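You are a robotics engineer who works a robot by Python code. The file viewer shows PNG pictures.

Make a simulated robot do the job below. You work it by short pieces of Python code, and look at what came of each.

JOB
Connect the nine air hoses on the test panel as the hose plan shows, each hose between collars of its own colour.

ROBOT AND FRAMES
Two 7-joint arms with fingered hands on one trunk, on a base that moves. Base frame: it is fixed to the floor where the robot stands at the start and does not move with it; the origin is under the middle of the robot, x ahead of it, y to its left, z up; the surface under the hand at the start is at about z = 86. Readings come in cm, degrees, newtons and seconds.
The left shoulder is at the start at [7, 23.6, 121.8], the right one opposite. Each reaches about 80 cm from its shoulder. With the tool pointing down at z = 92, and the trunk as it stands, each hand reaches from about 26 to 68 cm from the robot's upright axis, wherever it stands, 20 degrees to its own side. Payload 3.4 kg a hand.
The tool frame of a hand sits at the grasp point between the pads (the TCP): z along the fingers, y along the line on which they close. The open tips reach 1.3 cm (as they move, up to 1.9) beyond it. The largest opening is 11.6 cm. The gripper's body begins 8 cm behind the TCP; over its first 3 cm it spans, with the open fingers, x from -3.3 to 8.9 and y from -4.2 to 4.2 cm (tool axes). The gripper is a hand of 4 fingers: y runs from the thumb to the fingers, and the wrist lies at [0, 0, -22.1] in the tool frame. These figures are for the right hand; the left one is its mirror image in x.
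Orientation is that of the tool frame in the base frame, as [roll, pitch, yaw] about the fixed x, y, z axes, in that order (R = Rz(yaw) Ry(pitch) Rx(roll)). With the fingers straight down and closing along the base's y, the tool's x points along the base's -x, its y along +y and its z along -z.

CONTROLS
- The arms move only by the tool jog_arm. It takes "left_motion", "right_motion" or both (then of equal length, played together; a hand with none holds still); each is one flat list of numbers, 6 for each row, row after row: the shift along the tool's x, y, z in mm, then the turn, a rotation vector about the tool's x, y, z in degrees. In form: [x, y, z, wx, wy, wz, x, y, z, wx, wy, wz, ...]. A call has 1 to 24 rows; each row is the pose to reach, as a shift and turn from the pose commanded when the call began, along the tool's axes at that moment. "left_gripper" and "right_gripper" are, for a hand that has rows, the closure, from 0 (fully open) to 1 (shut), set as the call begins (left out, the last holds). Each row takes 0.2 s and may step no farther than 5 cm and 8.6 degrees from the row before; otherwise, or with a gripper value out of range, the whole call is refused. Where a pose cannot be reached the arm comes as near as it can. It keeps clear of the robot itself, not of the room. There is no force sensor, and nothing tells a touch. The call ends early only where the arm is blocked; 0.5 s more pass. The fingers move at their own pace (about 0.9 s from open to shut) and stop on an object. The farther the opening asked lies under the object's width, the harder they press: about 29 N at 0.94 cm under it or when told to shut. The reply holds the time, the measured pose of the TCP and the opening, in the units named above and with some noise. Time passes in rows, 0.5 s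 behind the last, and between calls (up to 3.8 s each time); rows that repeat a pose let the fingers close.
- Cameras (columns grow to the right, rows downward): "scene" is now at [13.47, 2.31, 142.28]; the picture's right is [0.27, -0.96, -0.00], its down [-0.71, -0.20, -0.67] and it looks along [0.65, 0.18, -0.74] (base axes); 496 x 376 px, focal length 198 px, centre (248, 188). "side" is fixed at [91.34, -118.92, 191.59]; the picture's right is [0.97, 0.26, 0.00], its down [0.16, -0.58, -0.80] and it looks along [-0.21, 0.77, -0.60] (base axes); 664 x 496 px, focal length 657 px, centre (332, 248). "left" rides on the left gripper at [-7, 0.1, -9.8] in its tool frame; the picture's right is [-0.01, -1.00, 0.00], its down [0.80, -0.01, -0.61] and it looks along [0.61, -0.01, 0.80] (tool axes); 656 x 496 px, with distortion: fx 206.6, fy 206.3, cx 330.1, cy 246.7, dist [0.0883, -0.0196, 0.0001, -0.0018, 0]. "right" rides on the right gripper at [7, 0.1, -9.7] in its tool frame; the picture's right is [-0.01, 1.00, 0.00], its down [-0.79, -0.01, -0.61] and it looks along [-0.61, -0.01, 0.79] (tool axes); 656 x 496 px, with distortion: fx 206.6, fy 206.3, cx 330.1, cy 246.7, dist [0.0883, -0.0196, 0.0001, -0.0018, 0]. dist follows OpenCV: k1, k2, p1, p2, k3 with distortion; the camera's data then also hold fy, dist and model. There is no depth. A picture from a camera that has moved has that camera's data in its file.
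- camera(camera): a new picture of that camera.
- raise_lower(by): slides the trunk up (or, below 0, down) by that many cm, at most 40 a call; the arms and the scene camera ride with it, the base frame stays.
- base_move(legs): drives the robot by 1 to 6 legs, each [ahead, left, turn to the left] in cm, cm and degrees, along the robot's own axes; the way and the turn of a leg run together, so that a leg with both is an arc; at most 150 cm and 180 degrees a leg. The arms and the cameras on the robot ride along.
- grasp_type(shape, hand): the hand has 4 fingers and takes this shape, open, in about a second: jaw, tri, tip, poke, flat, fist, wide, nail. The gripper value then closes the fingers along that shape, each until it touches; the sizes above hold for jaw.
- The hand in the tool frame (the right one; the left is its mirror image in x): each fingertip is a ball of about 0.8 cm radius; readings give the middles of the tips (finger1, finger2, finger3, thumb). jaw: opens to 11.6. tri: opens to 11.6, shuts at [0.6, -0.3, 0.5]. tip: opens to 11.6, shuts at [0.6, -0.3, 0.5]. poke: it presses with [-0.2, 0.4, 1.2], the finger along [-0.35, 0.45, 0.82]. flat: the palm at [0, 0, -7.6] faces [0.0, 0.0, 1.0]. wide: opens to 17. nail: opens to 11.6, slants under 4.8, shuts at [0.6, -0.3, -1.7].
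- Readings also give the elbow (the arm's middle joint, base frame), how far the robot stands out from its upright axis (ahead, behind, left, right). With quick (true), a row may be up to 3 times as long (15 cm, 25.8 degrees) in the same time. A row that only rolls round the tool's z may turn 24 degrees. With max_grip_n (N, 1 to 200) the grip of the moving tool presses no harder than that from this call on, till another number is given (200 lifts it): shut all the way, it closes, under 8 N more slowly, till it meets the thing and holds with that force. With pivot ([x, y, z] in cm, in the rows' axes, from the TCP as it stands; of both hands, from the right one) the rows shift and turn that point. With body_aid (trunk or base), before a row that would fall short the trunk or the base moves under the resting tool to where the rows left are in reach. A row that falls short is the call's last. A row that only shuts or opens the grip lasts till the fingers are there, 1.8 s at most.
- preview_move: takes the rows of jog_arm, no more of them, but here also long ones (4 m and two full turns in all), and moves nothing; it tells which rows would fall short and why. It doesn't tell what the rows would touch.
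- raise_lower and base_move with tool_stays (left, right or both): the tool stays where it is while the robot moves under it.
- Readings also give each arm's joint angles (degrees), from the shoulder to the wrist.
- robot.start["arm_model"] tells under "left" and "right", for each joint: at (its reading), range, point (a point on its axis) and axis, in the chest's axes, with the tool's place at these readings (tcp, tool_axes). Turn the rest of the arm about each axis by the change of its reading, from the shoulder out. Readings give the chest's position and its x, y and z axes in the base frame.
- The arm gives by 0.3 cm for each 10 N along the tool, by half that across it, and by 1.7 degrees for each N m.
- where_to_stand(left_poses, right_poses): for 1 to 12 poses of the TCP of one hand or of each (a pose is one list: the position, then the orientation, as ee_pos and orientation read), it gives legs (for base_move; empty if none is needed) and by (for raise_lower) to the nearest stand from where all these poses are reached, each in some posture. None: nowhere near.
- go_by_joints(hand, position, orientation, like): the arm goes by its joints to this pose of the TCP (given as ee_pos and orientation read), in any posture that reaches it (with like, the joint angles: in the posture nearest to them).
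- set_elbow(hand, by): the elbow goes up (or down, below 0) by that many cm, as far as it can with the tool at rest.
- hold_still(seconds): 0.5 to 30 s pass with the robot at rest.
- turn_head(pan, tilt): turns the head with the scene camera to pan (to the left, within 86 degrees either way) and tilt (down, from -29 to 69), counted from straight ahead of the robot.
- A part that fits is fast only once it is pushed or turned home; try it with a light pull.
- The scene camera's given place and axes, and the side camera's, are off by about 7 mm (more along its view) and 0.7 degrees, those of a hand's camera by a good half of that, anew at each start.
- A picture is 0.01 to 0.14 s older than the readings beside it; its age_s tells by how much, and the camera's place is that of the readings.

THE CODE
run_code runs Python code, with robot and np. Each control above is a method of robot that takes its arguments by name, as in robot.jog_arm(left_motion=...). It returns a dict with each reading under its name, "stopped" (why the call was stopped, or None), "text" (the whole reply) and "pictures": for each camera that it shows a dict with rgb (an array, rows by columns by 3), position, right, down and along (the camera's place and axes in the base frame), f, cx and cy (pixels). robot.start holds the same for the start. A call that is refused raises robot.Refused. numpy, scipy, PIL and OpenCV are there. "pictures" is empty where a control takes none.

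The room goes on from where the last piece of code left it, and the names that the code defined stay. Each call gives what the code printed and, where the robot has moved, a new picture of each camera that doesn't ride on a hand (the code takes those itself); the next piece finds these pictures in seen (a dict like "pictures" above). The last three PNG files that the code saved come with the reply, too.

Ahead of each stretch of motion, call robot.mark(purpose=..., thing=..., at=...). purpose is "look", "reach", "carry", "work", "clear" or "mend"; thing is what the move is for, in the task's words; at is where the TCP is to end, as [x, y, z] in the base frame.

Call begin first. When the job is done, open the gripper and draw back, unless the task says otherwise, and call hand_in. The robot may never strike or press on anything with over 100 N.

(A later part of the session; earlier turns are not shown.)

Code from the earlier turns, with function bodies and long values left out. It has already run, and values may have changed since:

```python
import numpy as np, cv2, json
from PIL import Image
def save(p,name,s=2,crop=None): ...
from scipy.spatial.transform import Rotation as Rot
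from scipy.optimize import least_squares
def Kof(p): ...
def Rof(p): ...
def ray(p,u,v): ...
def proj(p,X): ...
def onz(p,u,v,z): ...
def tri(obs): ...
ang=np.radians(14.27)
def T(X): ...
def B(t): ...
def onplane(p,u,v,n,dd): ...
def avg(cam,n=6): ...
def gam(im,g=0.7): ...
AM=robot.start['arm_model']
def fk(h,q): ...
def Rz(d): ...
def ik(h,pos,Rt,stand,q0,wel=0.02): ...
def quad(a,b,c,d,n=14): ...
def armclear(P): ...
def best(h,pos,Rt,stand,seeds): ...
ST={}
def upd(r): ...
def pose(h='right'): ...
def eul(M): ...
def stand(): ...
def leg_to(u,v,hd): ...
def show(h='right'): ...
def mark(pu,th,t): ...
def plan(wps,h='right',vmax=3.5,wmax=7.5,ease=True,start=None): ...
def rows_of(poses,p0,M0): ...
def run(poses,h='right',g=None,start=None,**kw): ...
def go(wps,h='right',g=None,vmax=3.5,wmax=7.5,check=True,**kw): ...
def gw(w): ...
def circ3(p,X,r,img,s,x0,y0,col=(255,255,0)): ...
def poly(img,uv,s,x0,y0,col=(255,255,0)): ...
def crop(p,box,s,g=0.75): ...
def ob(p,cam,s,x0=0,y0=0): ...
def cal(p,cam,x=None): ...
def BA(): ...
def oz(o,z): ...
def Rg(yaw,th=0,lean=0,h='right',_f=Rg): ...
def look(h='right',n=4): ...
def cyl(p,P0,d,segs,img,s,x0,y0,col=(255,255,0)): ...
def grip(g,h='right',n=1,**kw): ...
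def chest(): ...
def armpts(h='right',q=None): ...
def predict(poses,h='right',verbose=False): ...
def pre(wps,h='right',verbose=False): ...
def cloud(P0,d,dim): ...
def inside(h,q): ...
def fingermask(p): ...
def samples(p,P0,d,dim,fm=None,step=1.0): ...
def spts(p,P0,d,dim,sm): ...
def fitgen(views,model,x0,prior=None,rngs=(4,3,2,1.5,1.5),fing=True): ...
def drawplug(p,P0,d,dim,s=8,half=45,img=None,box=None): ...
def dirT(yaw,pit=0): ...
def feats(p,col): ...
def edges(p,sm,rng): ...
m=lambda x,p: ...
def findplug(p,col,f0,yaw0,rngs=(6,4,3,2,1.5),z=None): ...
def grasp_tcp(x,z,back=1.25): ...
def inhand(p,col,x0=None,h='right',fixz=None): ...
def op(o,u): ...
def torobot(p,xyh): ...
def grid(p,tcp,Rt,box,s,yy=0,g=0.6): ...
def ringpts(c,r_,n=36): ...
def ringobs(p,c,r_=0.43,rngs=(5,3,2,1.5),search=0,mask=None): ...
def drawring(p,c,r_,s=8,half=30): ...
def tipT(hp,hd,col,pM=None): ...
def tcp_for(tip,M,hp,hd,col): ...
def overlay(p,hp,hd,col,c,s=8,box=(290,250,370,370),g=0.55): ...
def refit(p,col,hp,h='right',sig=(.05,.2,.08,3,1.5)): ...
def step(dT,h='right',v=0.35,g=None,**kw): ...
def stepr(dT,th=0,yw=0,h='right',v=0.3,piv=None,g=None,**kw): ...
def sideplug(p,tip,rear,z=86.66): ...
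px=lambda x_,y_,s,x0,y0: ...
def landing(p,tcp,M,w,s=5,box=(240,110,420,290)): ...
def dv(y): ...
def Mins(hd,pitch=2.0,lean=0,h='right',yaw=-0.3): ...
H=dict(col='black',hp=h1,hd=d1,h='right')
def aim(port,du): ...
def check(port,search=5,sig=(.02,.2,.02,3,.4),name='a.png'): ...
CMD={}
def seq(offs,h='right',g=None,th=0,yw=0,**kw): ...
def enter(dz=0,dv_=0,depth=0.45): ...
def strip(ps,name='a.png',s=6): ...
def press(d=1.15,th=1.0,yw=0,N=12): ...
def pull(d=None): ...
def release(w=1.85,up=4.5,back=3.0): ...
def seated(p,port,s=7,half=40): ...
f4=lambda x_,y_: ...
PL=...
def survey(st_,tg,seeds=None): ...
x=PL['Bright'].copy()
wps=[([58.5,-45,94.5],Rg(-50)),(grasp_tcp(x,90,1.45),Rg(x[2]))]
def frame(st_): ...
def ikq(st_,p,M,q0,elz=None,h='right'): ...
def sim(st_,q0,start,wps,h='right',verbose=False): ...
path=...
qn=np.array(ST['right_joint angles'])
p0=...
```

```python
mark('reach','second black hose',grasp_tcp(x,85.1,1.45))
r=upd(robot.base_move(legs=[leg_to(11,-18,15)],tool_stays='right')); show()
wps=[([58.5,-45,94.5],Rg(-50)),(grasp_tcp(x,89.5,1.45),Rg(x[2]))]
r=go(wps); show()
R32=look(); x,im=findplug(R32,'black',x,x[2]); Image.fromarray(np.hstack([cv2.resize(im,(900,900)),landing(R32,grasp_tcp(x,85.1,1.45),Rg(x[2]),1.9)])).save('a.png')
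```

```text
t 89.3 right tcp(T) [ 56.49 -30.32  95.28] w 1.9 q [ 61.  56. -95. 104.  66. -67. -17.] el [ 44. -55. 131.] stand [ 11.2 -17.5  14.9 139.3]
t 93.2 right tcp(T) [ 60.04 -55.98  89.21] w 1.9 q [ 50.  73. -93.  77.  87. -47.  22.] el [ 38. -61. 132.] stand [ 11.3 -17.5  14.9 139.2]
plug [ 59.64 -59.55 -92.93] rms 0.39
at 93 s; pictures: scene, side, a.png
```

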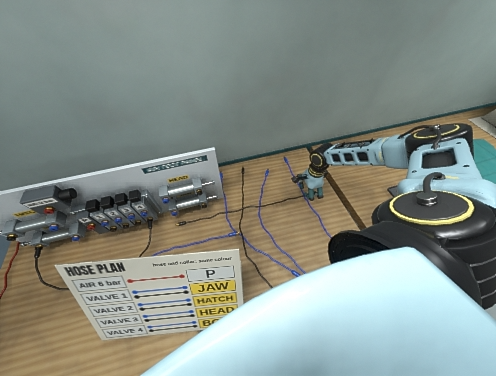

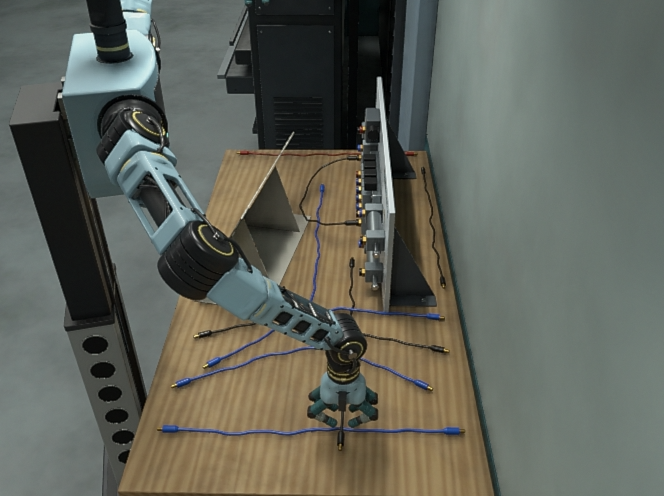

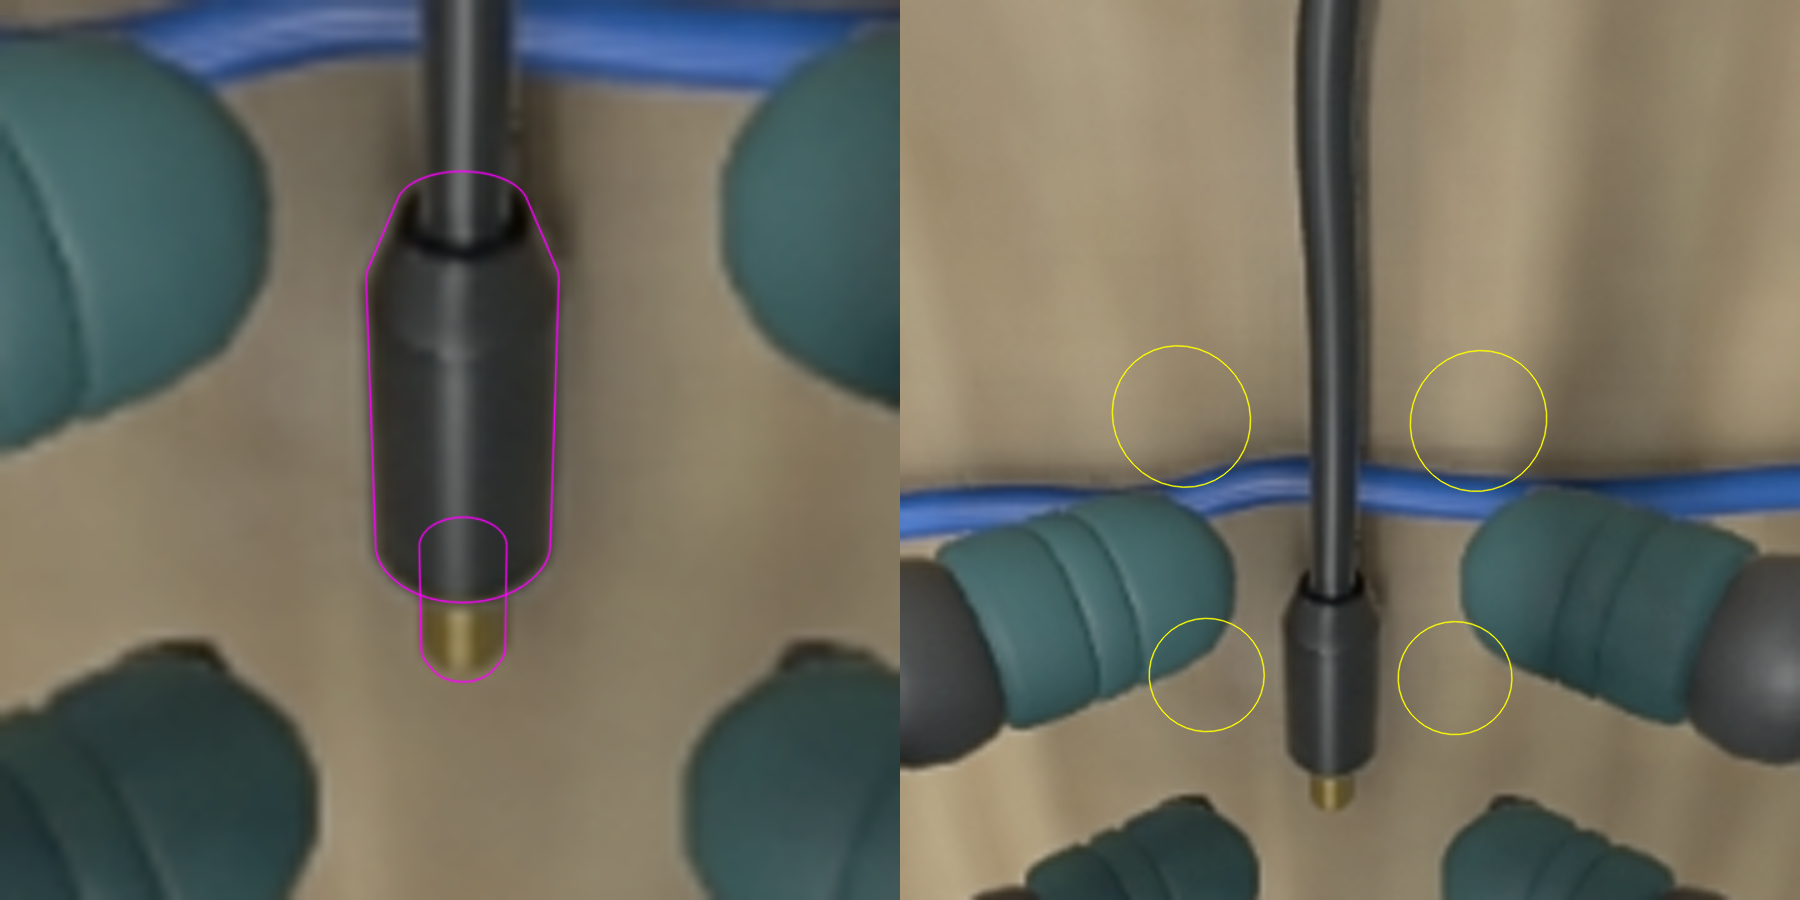

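```python
def pick(x,col,thing,to,back=1.5,z=85.1,h='right',w=None,lift=4,dyaw=0,N=5,th=0):
    lead=x[:2]-back*dv(x[2]); M=Rg(x[2]+dyaw,th,0,h); tc=np.r_[lead,z+1.7]-T(M@np.array([-1.9 if h=='right' else 1.9,0,-1.7]))
    go([(tc+[0,0,1.6],M),(tc,M)],h,g=None if w is None else gw(w),vmax=1.3,check=False); print('down err',T(pose(h)[0])-tc)
    a_=look(h); grip(1.0,h,max_grip_n=N); b_=look(h); print(ST[h+'_fingertips'])
    mark('carry',thing,to)
    p,M=pose(h); go([(T(p)+[0,0,lift],M)],h,vmax=1.0,check=False); c_=look(h); print(ST[h+'_fingertips'])
    hp,hd,i1=inhand(c_,col,[(-1 if h=='right' else 1)*(1.9+back),0,-1.5,-dyaw*0.7,0],h); H.update(col=col,hp=hp,hd=hd,h=h,ref=c_)
    Image.fromarray(np.hstack([crop(p,(270,170,390,330),4) for p in (a_,b_)]+[i1])).save('a.png')
pick(x,'black','second black hose',[61,-13.3,90.5],back=1.55)
```

```text
down err [ 0.05 -0.07  0.1 ]
[[1.87, 1.07, -1.64], [-1.93, 1.29, -1.77], [-1.96, -1.25, -1.68], [1.9, -0.9, -1.67]]
[[1.87, 1.07, -1.64], [-1.93, 1.29, -1.77], [-1.96, -1.25, -1.68], [1.9, -0.9, -1.67]]
inhand [-3.34  0.19 -1.42 -0.99 -3.25] sd [0.05 0.01 0.04 0.18 0.59] rms 0.17
at 98 s; pictures: scene, side, a.png
```

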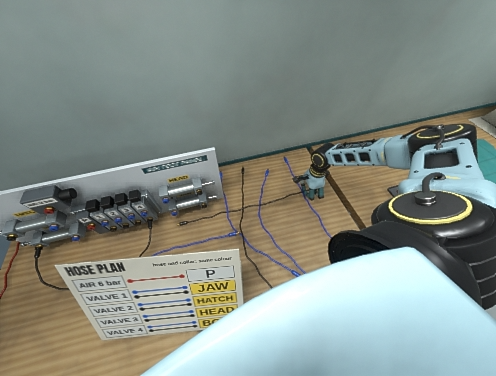

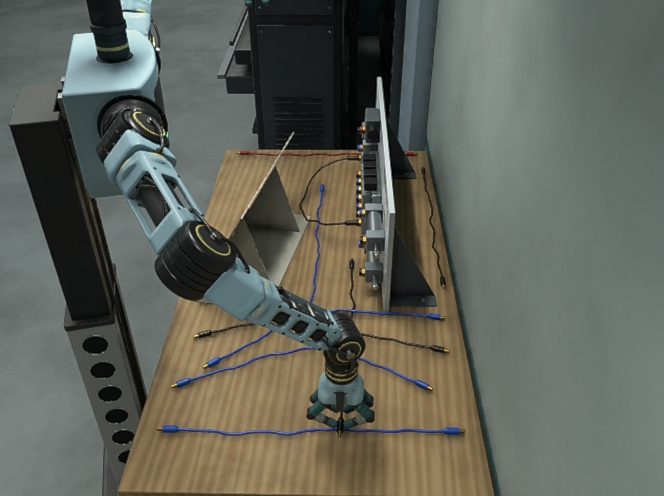

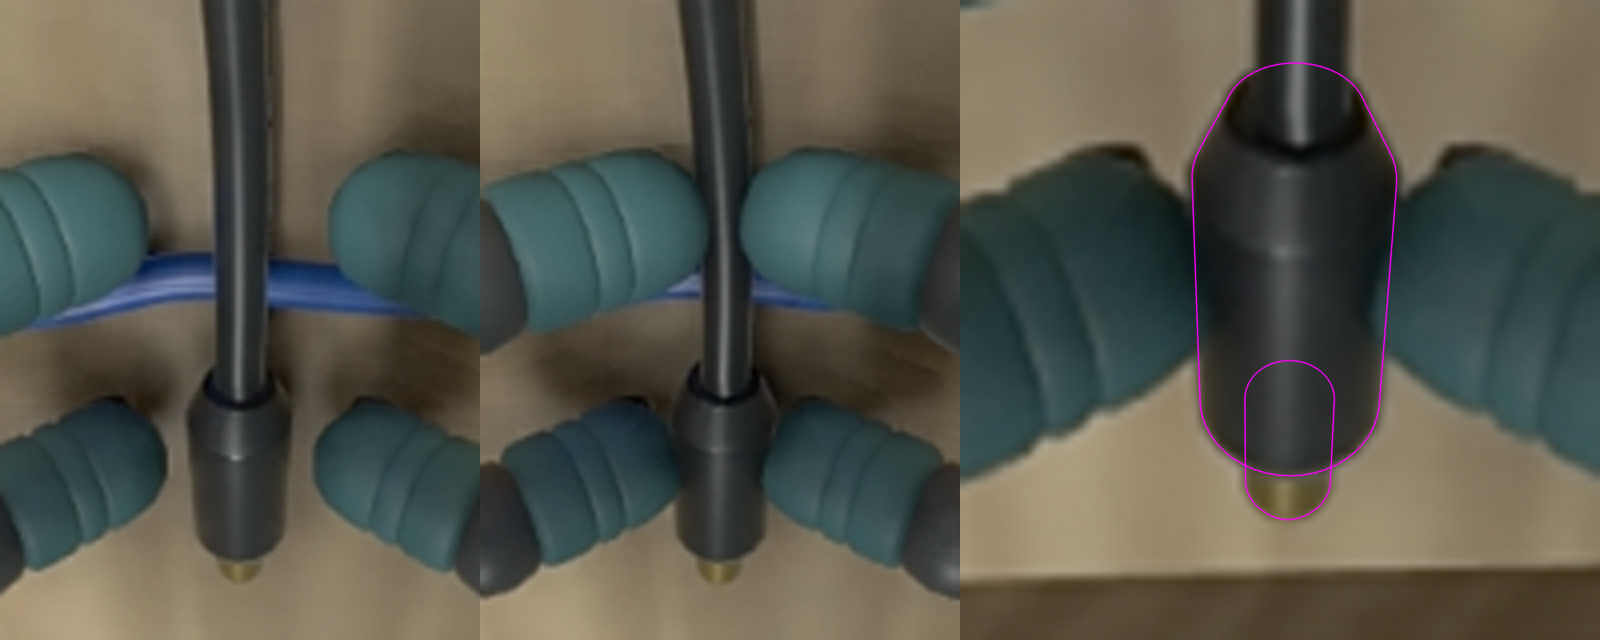

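```python
wps=[([57.5,-66,95],Rg(-95)),([53,-78,108],Rg(-100))]
print(pre(wps)); r=go(wps,vmax=2.8); show()
D16=cal(avg('side',4),'side'); Image.fromarray(crop(D16,(150,230,480,496),4,0.8)).save('b.png'); save(look(),'right.png',2)
```

```text
(array([29.13, 32.76]), array([ 54., 105., -83.,  73., 108., -66., -11.]), np.float64(0.0))
t 101.2 right tcp(T) [ 52.92 -77.99 107.94] w 0.35 q [ 50. 105. -82.  73. 110. -64. -11.] el [ 27. -65. 143.] stand [ 11.3 -17.5  14.9 139.2]
at 101 s; pictures: scene, side, b.png, right.png
```

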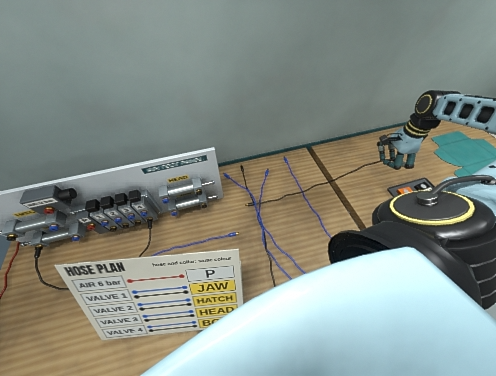

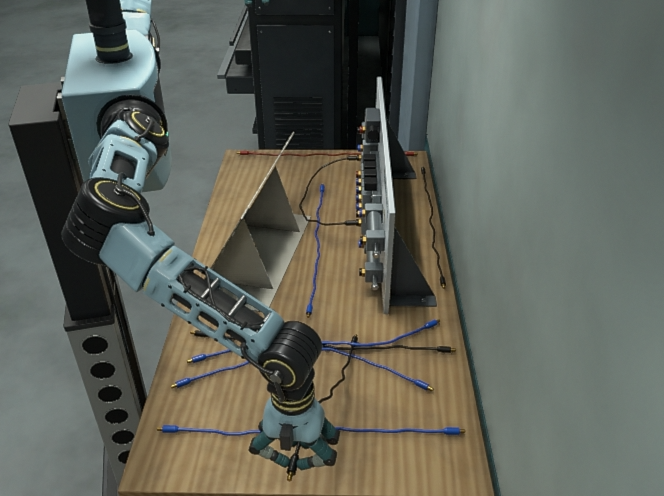

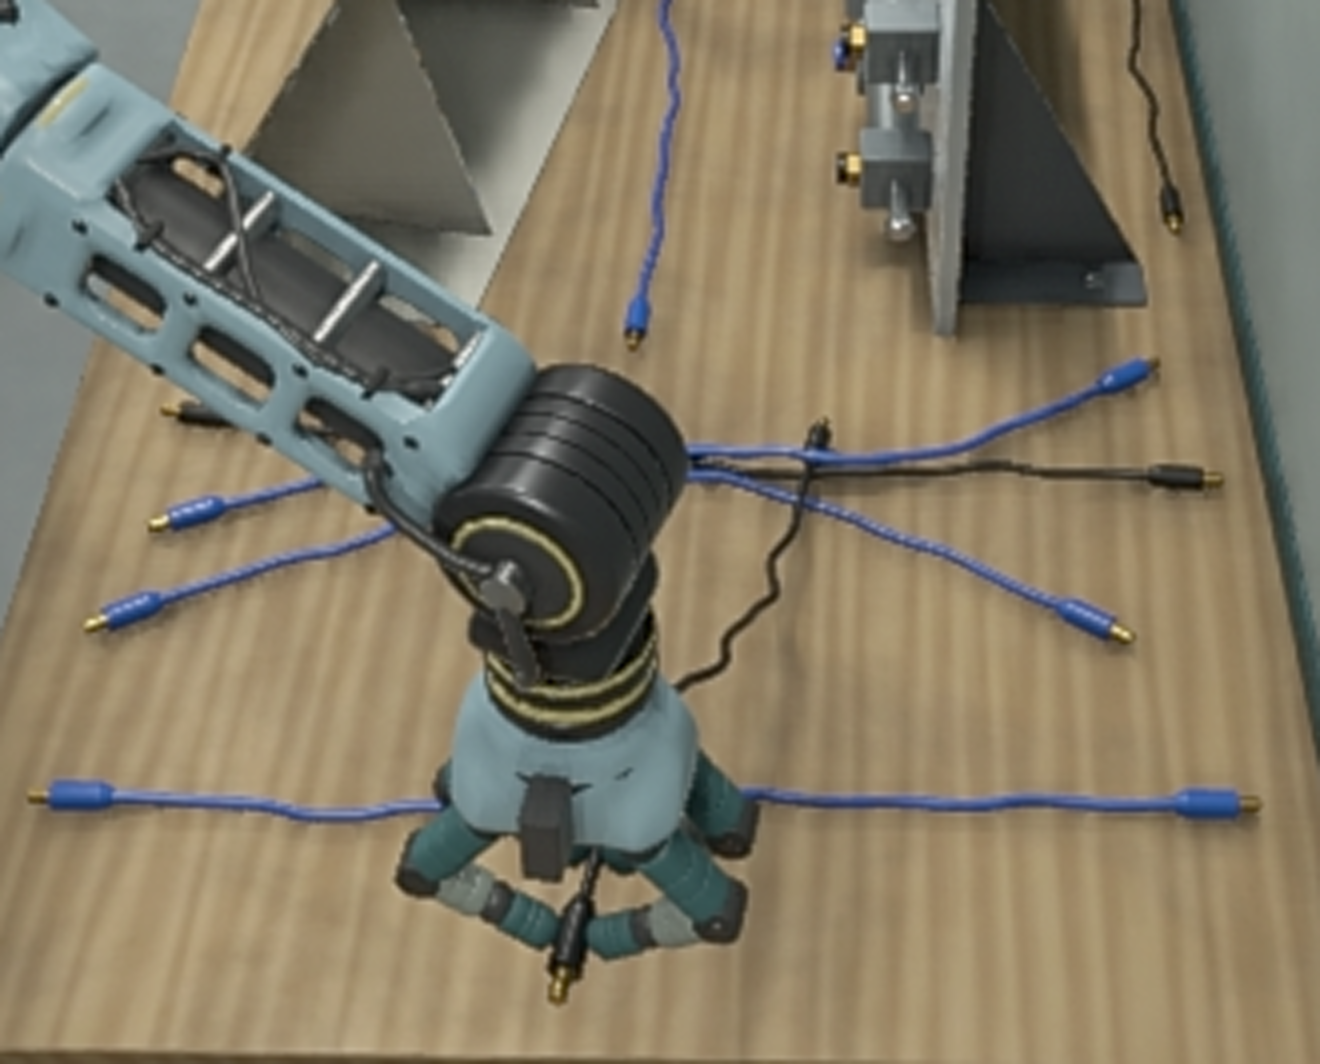

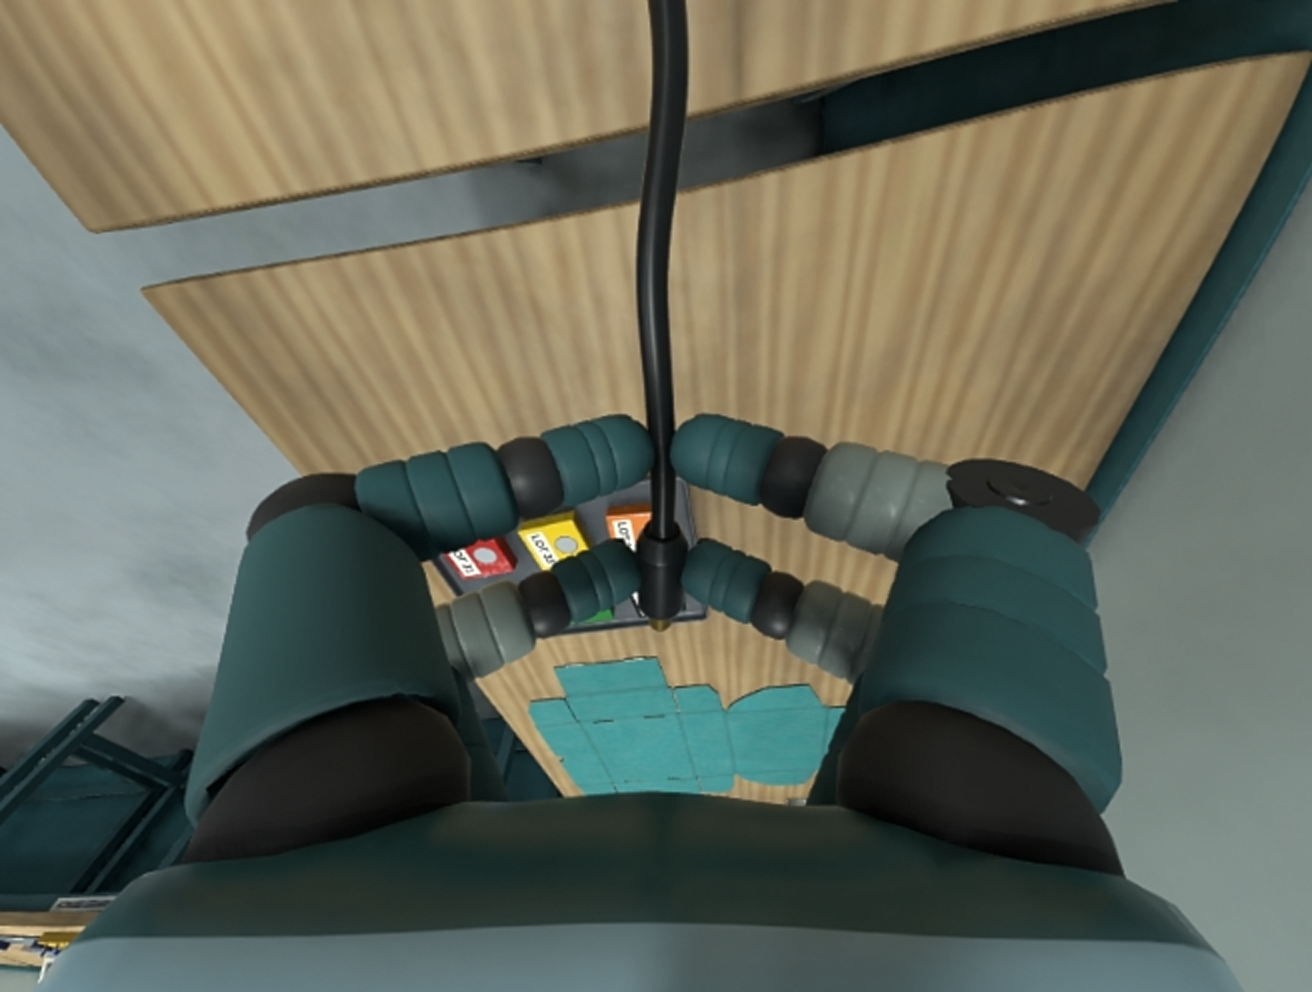

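```python
wps=[([52,-87,117],Rg(-100))]
print(pre(wps)); r=go(wps,vmax=2.5); show()
D16=cal(avg('side',4),'side'); Image.fromarray(crop(D16,(150,230,480,496),4,0.8)).save('b.png'); S16=cal(avg('scene',4),'scene'); Image.fromarray(crop(S16,(190,130,400,300),6,0.8)).save('c.png')
```

```text
(array([29.25, 49.22]), array([ 53.,  97., -65.,  42., 101., -86., -30.]), np.float64(0.0))
t 104.3 right tcp(T) [ 51.81 -86.86 116.85] w 0.35 q [ 52.  99. -66.  44. 103. -85. -30.] el [ 30. -65. 141.] stand [ 11.3 -17.5  14.9 139.2]
at 104 s; pictures: scene, side, b.png, c.png
```

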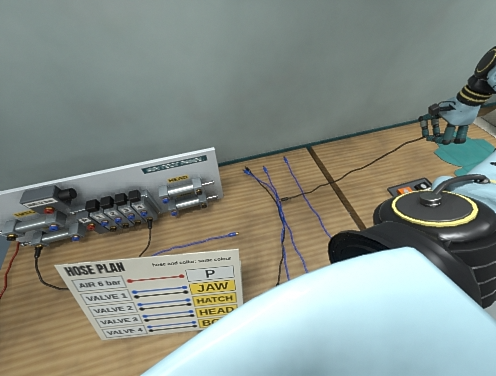

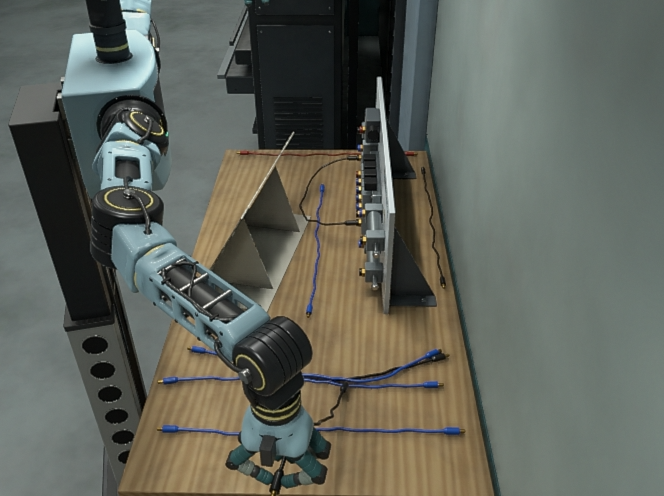

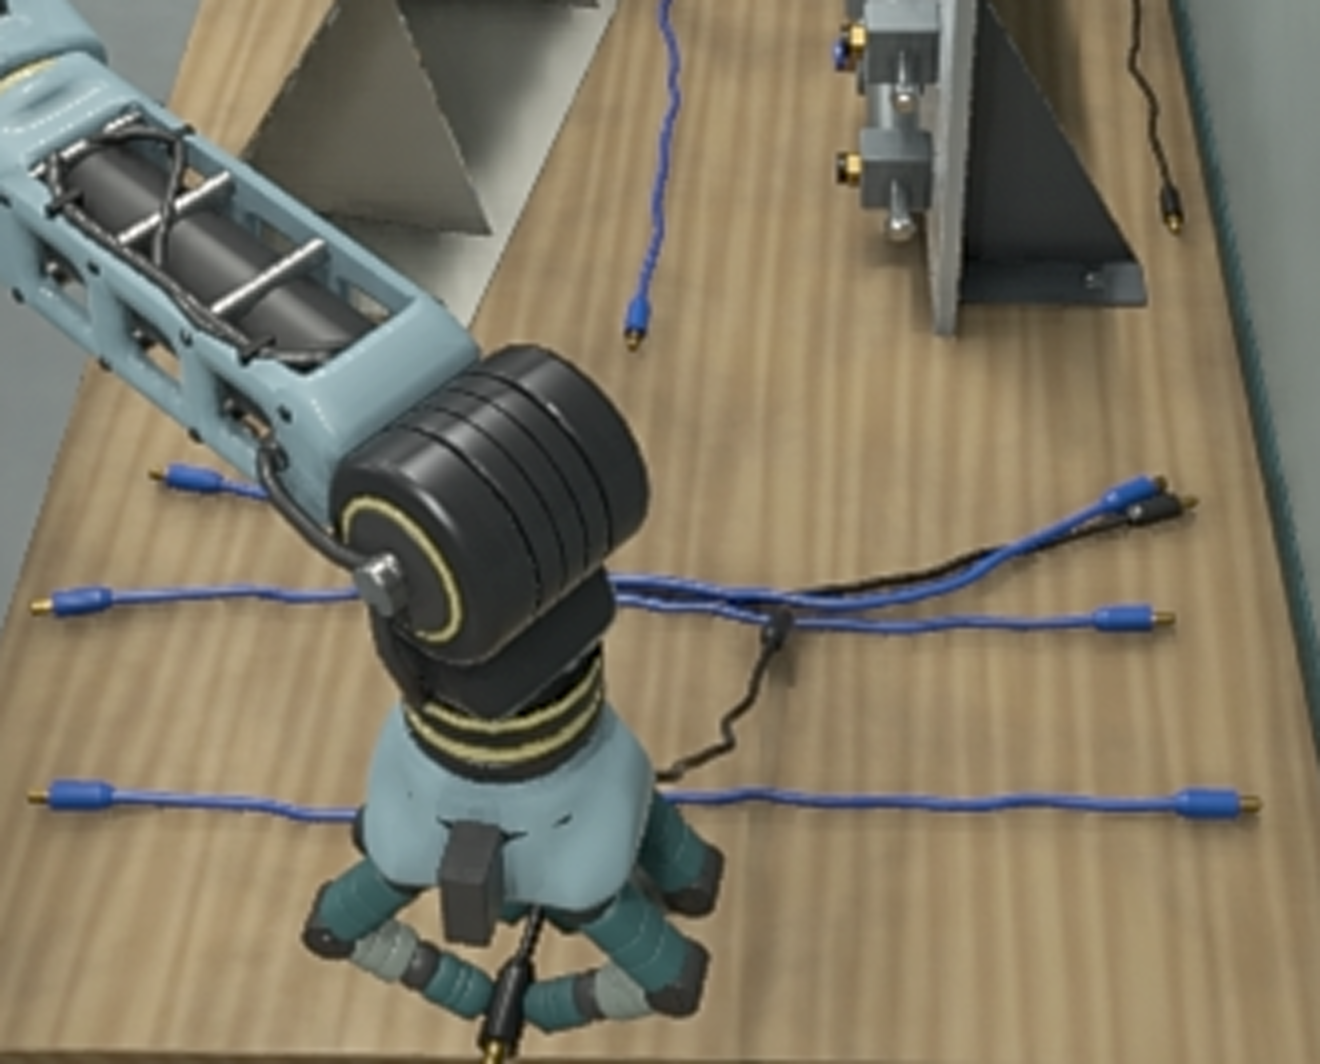

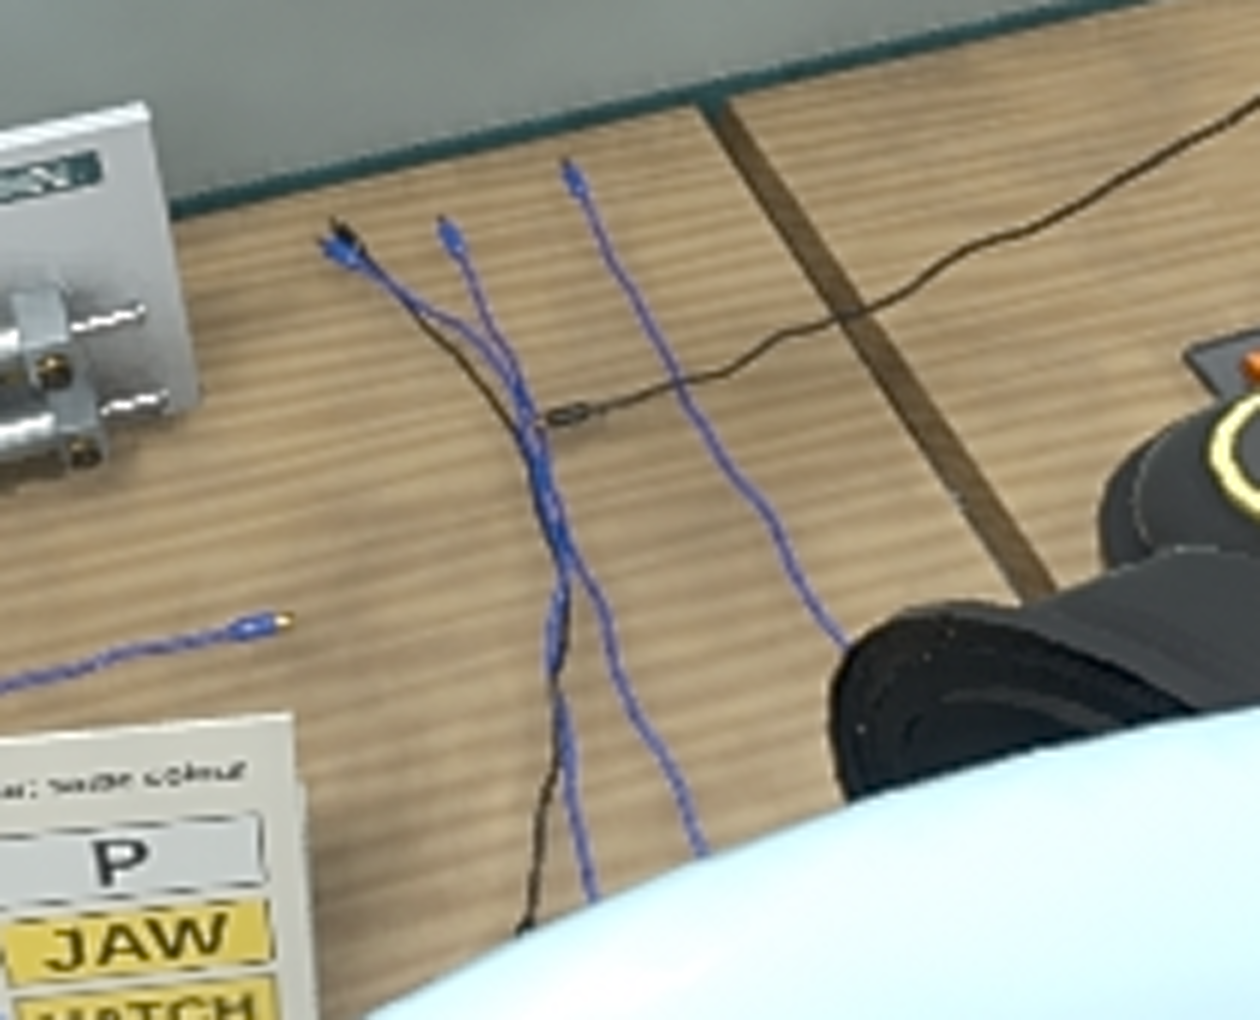

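```python
qn=np.array(ST['right_joint angles']); s0=stand()
leg1=[([50,-62,110],Rg(-65)),([51,-42,102],Rg(-25))]
o,q1,el=sim(s0,qn,pose(),leg1); print(o,q1,el)
def ride(s0,s1,p,M):
    c0,R0=frame(s0);c1,R1=frame(s1); return R1@R0.T@(p-c0)+c1,R1@R0.T@M
path=[([54,0,99],Rg(0,3)),([55,17,95],Rg(0,4)),([60.6,19.4,91],Rg(0,4)),([57,19,97],Rg(0,4)),([53,-10,100],Rg(-50)),([50,-28,90],Rg(-90)),([50,-28,85],Rg(-90)),([52,-22,93],Rg(-50)),([56,-13,91],Rg(0,4)),([61,-13.3,90.5],Rg(0,4))]
for st_ in [(12,4,18),(10,6,12),(13,2,22),(12,8,12),(13,5,15),(14,8,8)]:
    st_=st_+(s0[3],); p1=ride(s0,st_,B(leg1[-1][0]),leg1[-1][1]); print(st_,T(p1[0]).round(0),sim(st_,q1,p1,path))
```

```text
{'err': 0.0, 'lim': 16.5, 'j6': 61.3, 'sign': 22.5, 'panel': 24.5} [ 48.  87. -78. 126.  69. -67.  -7.] [ 34. -64. 137.]
(12, 4, 18, 139.22) [ 53. -18. 102.] ({'err': 0.0, 'lim': 17.7, 'j6': 37.9, 'sign': 3.6, 'panel': 2.0}, array([ 44.,  60., -81.,  95.,  59., -60., -30.]), array([ 44., -34., 128.]))
(10, 6, 12, 139.22) [ 48. -20. 102.] ({'err': 0.0, 'lim': 8.4, 'j6': 44.9, 'sign': 2.9, 'panel': 1.9}, array([ 47.,  51., -80.,  85.,  61., -62., -40.]), array([ 40., -32., 127.]))
(13, 2, 22, 139.22) [ 55. -17. 102.] ({'err': 0.0, 'lim': 14.8, 'j6': 34.6, 'sign': 3.5, 'panel': 1.9}, array([ 42.,  64., -82., 101.,  57., -59., -23.]), array([ 46., -35., 129.]))
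(12, 8, 12, 139.22) [ 50. -18. 102.] ({'err': 0.0, 'lim': 18.1, 'j6': 41.1, 'sign': 3.6, 'panel': 2.1}, array([ 45.,  57., -80.,  90.,  61., -61., -38.]), array([ 40., -32., 127.]))
(13, 5, 15, 139.22) [ 53. -19. 102.] ({'err': 0.0, 'lim': 17.5, 'j6': 39.6, 'sign': 3.7, 'panel': 2.4}, array([ 44.,  58., -81.,  95.,  58., -61., -31.]), array([ 43., -34., 128.]))
(14, 8, 8, 139.22) [ 51. -21. 102.] ({'err': 0.0, 'lim': 16.1, 'j6': 44.1, 'sign': 3.4, 'panel': 1.8}, array([ 46.,  53., -81.,  92.,  58., -63., -38.]), array([ 40., -33., 127.]))
at 104 s; pictures: none, as the robot has not moved
```

```python
mark('carry','second black hose',[60.6,19.4,91])
r=go(leg1); show()
r=upd(robot.base_move(legs=[leg_to(13,5,15)])); show()
p=look(); H['hp'],H['hd'],i1=inhand(p,'black',H['hp']); H['M']=Mins(H['hd'],1.5)
wps=[([54,2,98],Rg(0,3)),(aim('V1k',-4.5)+[0,-2,3],H['M']),(aim('V1k',-2.5),H['M']),(aim('V1k',-1.4),H['M'])]
w=pre(wps); print(w)
if w[0].min()>1.5:
    r=go(wps,vmax=2.8); show(); print(armclear(armpts())); check('V1k'); save(H['view'],'right.png',2)
```

```text
t 108.8 right tcp(T) [ 51.3  -41.95 102.25] w 0.35 q [ 48.  88. -78. 126.  70. -67.  -7.] el [ 34. -64. 137.] stand [ 11.3 -17.5  14.9 139.4]
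t 111.5 right tcp(T) [ 52.88 -19.3  102.32] w 0.36 q [ 48.  88. -78. 126.  70. -67.  -7.] el [ 36. -41. 138.] stand [ 13.    5.7  14.8 139.4]
inhand [-3.38  0.36 -1.46 -1.08 -4.49] sd [0.05 0.01 0.04 0.19 0.56] rms 0.13
hand yaw,tilt [0.78 5.99]
(array([1.97, 5.09]), array([ 53.,   2., -87.,  60.,  50., -72., -13.]), np.float64(0.0))
t 116.4 right tcp(T) [58.19 19.15 90.76] w 0.36 q [ 52.   2. -85.  60.  48. -73. -13.] el [ 46.  -8. 123.] stand [ 13.    5.7  14.8 139.4]
(np.float64(2.9372291892286917), np.float64(5.112739204282104))
inhand [-3.46  0.23 -1.48 -0.81 -5.96] rms 0.46
ring [63.9  19.52 92.78] r 0.445 w 1.0 tip [62.68 19.39 92.61] tip-ring [-1.22 -0.13 -0.17] dir [ 1.   -0.01  0.  ]
at 116 s; pictures: scene, side, a.png, right.png
```

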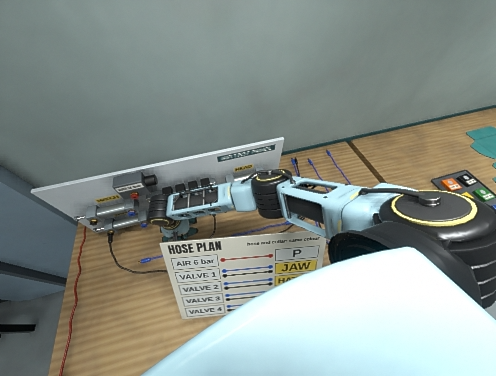

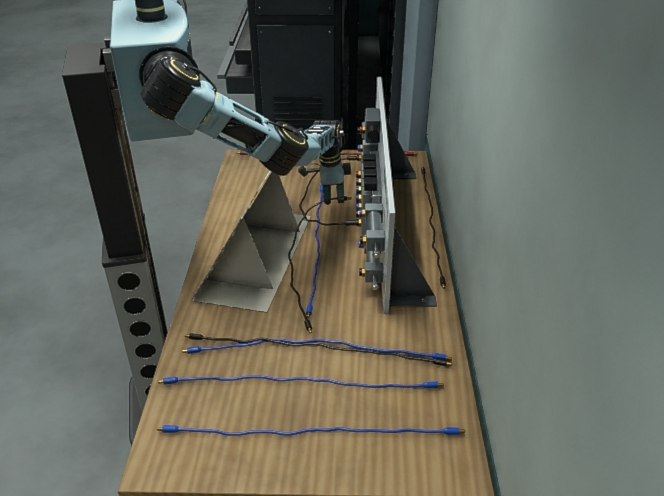

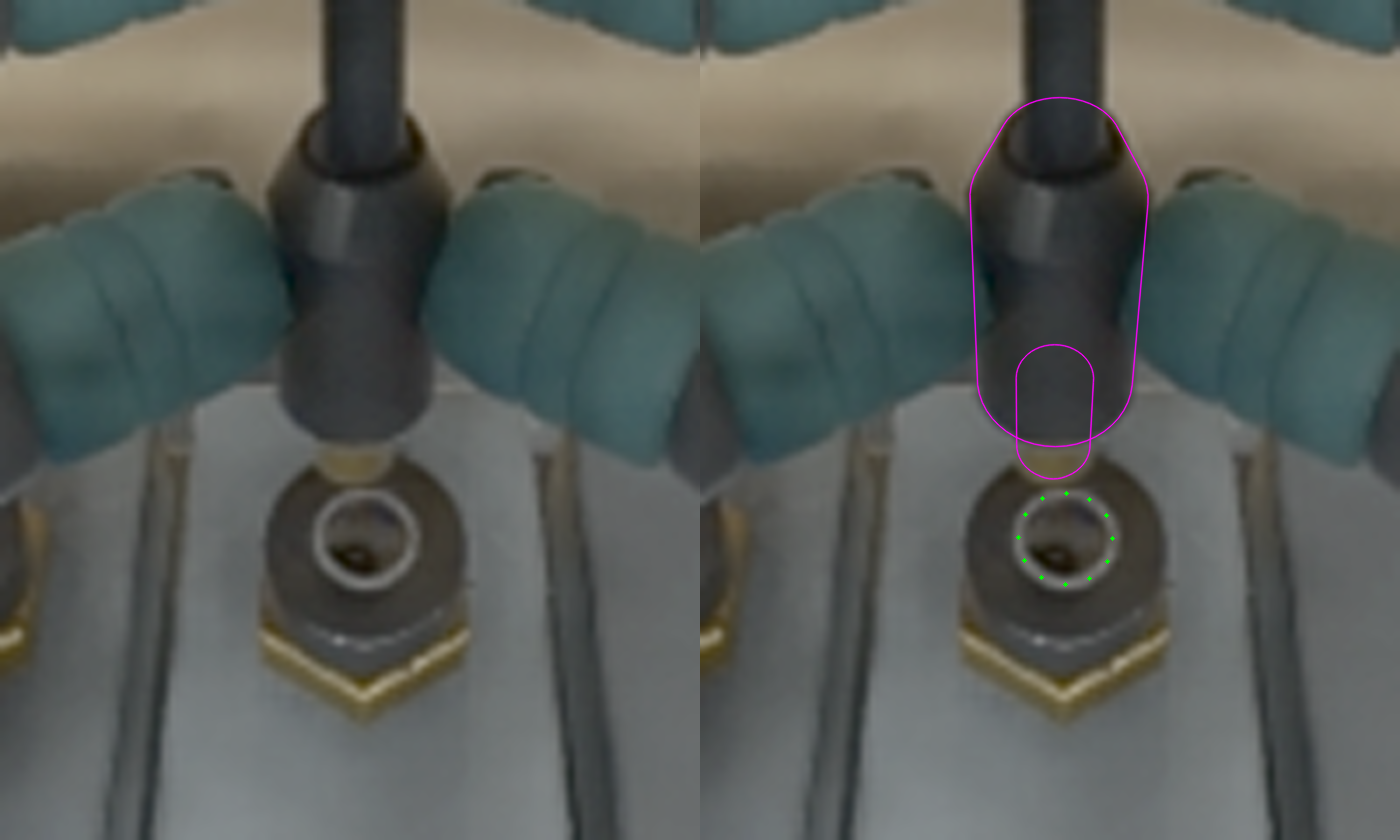

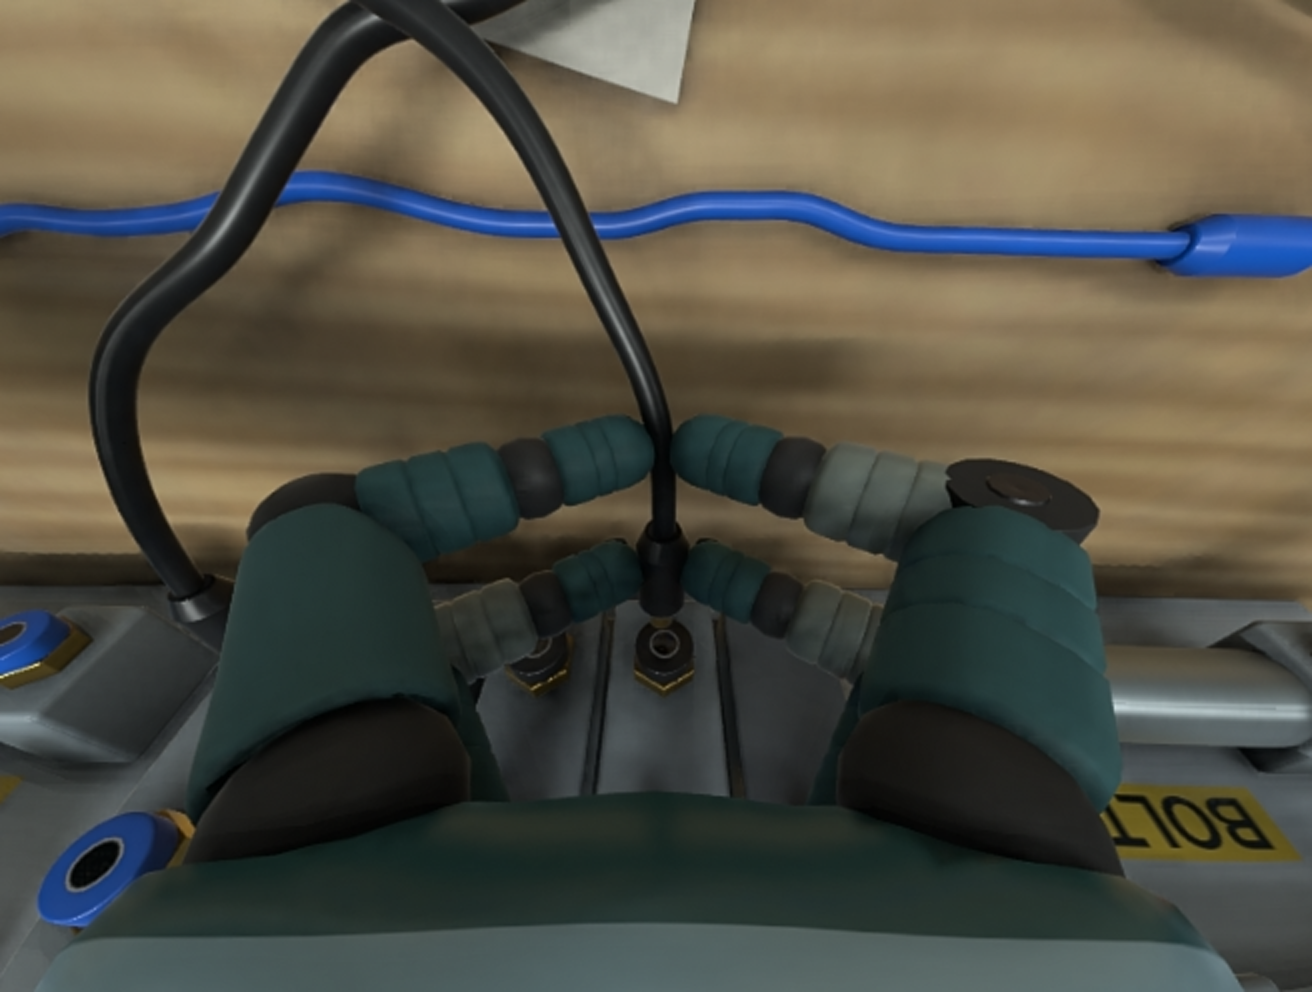

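```python
mark('work','black hose into valve 1 black collar',aim('V1k',1.2))
enter(dz=-0.04); strip([H['view'],H['v1']])
```

```text
lag [ 0.17  0.09 -0.1 ] sum [ 0.17  0.09 -0.1 ] rot [ 0.09 -0.   -0.1 ] tcp [59.69 19.19 90.99]
at 118 s; pictures: scene, side, a.png
```

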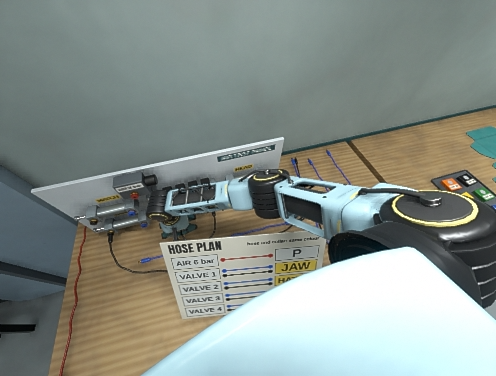

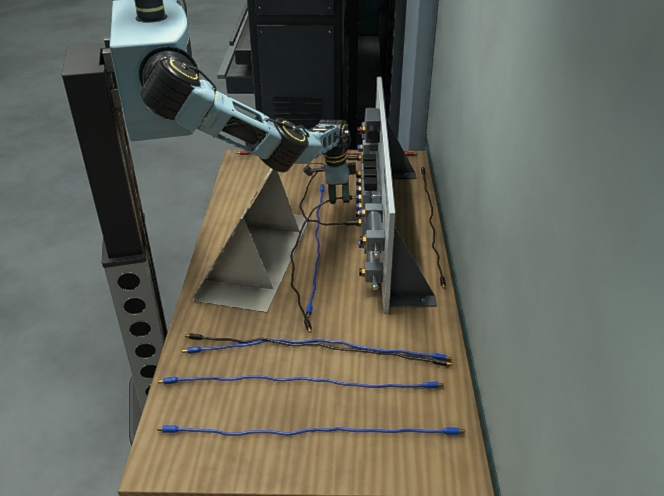

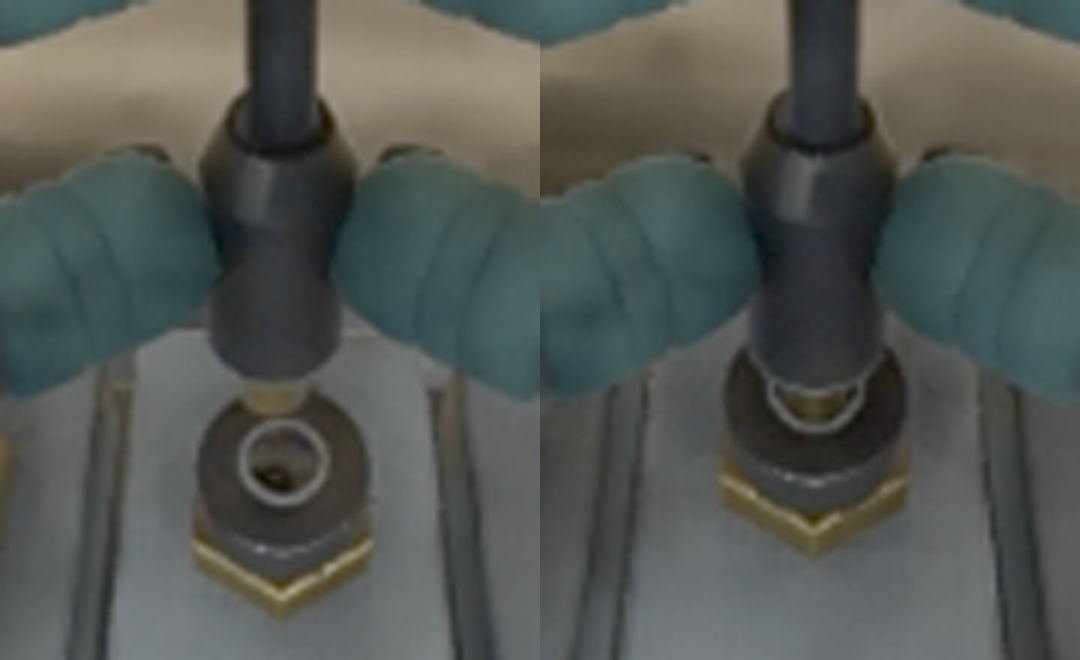

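```python
press(1.25,0,0)
strip([H['v1'],H['v2']])
```

```text
lag [ 0.42 -0.16 -0.07] sum [ 0.59 -0.07 -0.17] rot [0.01 0.   0.1 ] tcp [60.52 19.35 91.06]
at 119 s; pictures: scene, side, a.png
```

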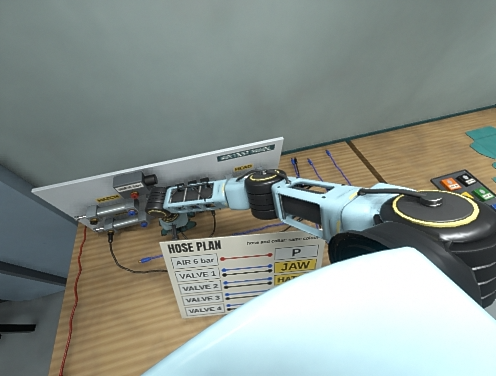

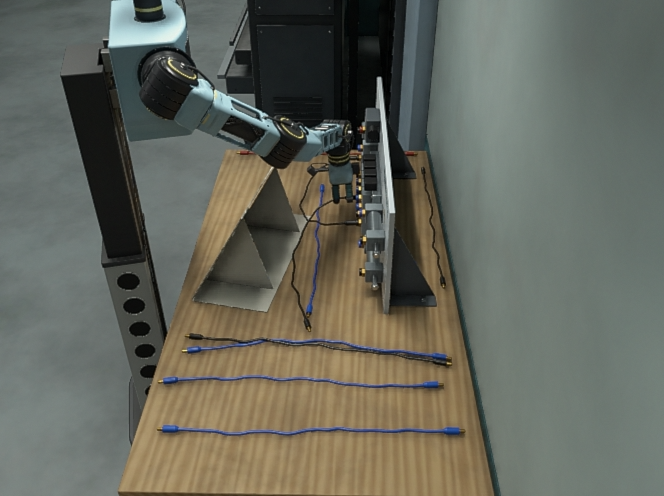

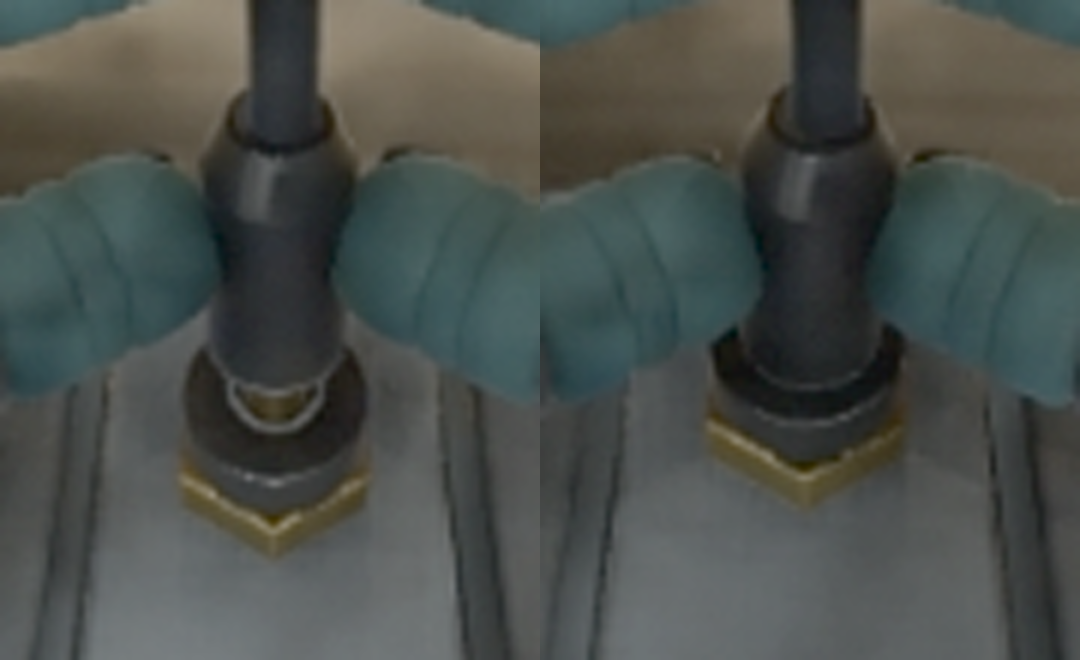

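```python
u0=T(pose()[0])[0]; pull(); strip([H['v2'],H['v3']],s=6)
D16=cal(avg('side',6),'side'); Image.fromarray(crop(D16,(270,280,350,350),10,0.8)).save('b.png')
def held(u0): return T(pose(H['h'])[0])[0]>u0-0.38 and CMD['lag'][0]<-0.1
print(held(u0))
if held(u0):
    mark('clear','black hose',T(pose()[0])+[-3,0,4.5]); release(back=2); Image.fromarray(seated(H['v4'],'V1k')).save('c.png')
```

```text
lag [-0.98 -0.04  0.16] sum [-0.39 -0.12 -0.01] rot [-0.1  0.1 -0. ] tcp [60.51 19.39 90.9 ]
True
at 122 s; pictures: scene, side, a.png, b.png, c.png
```

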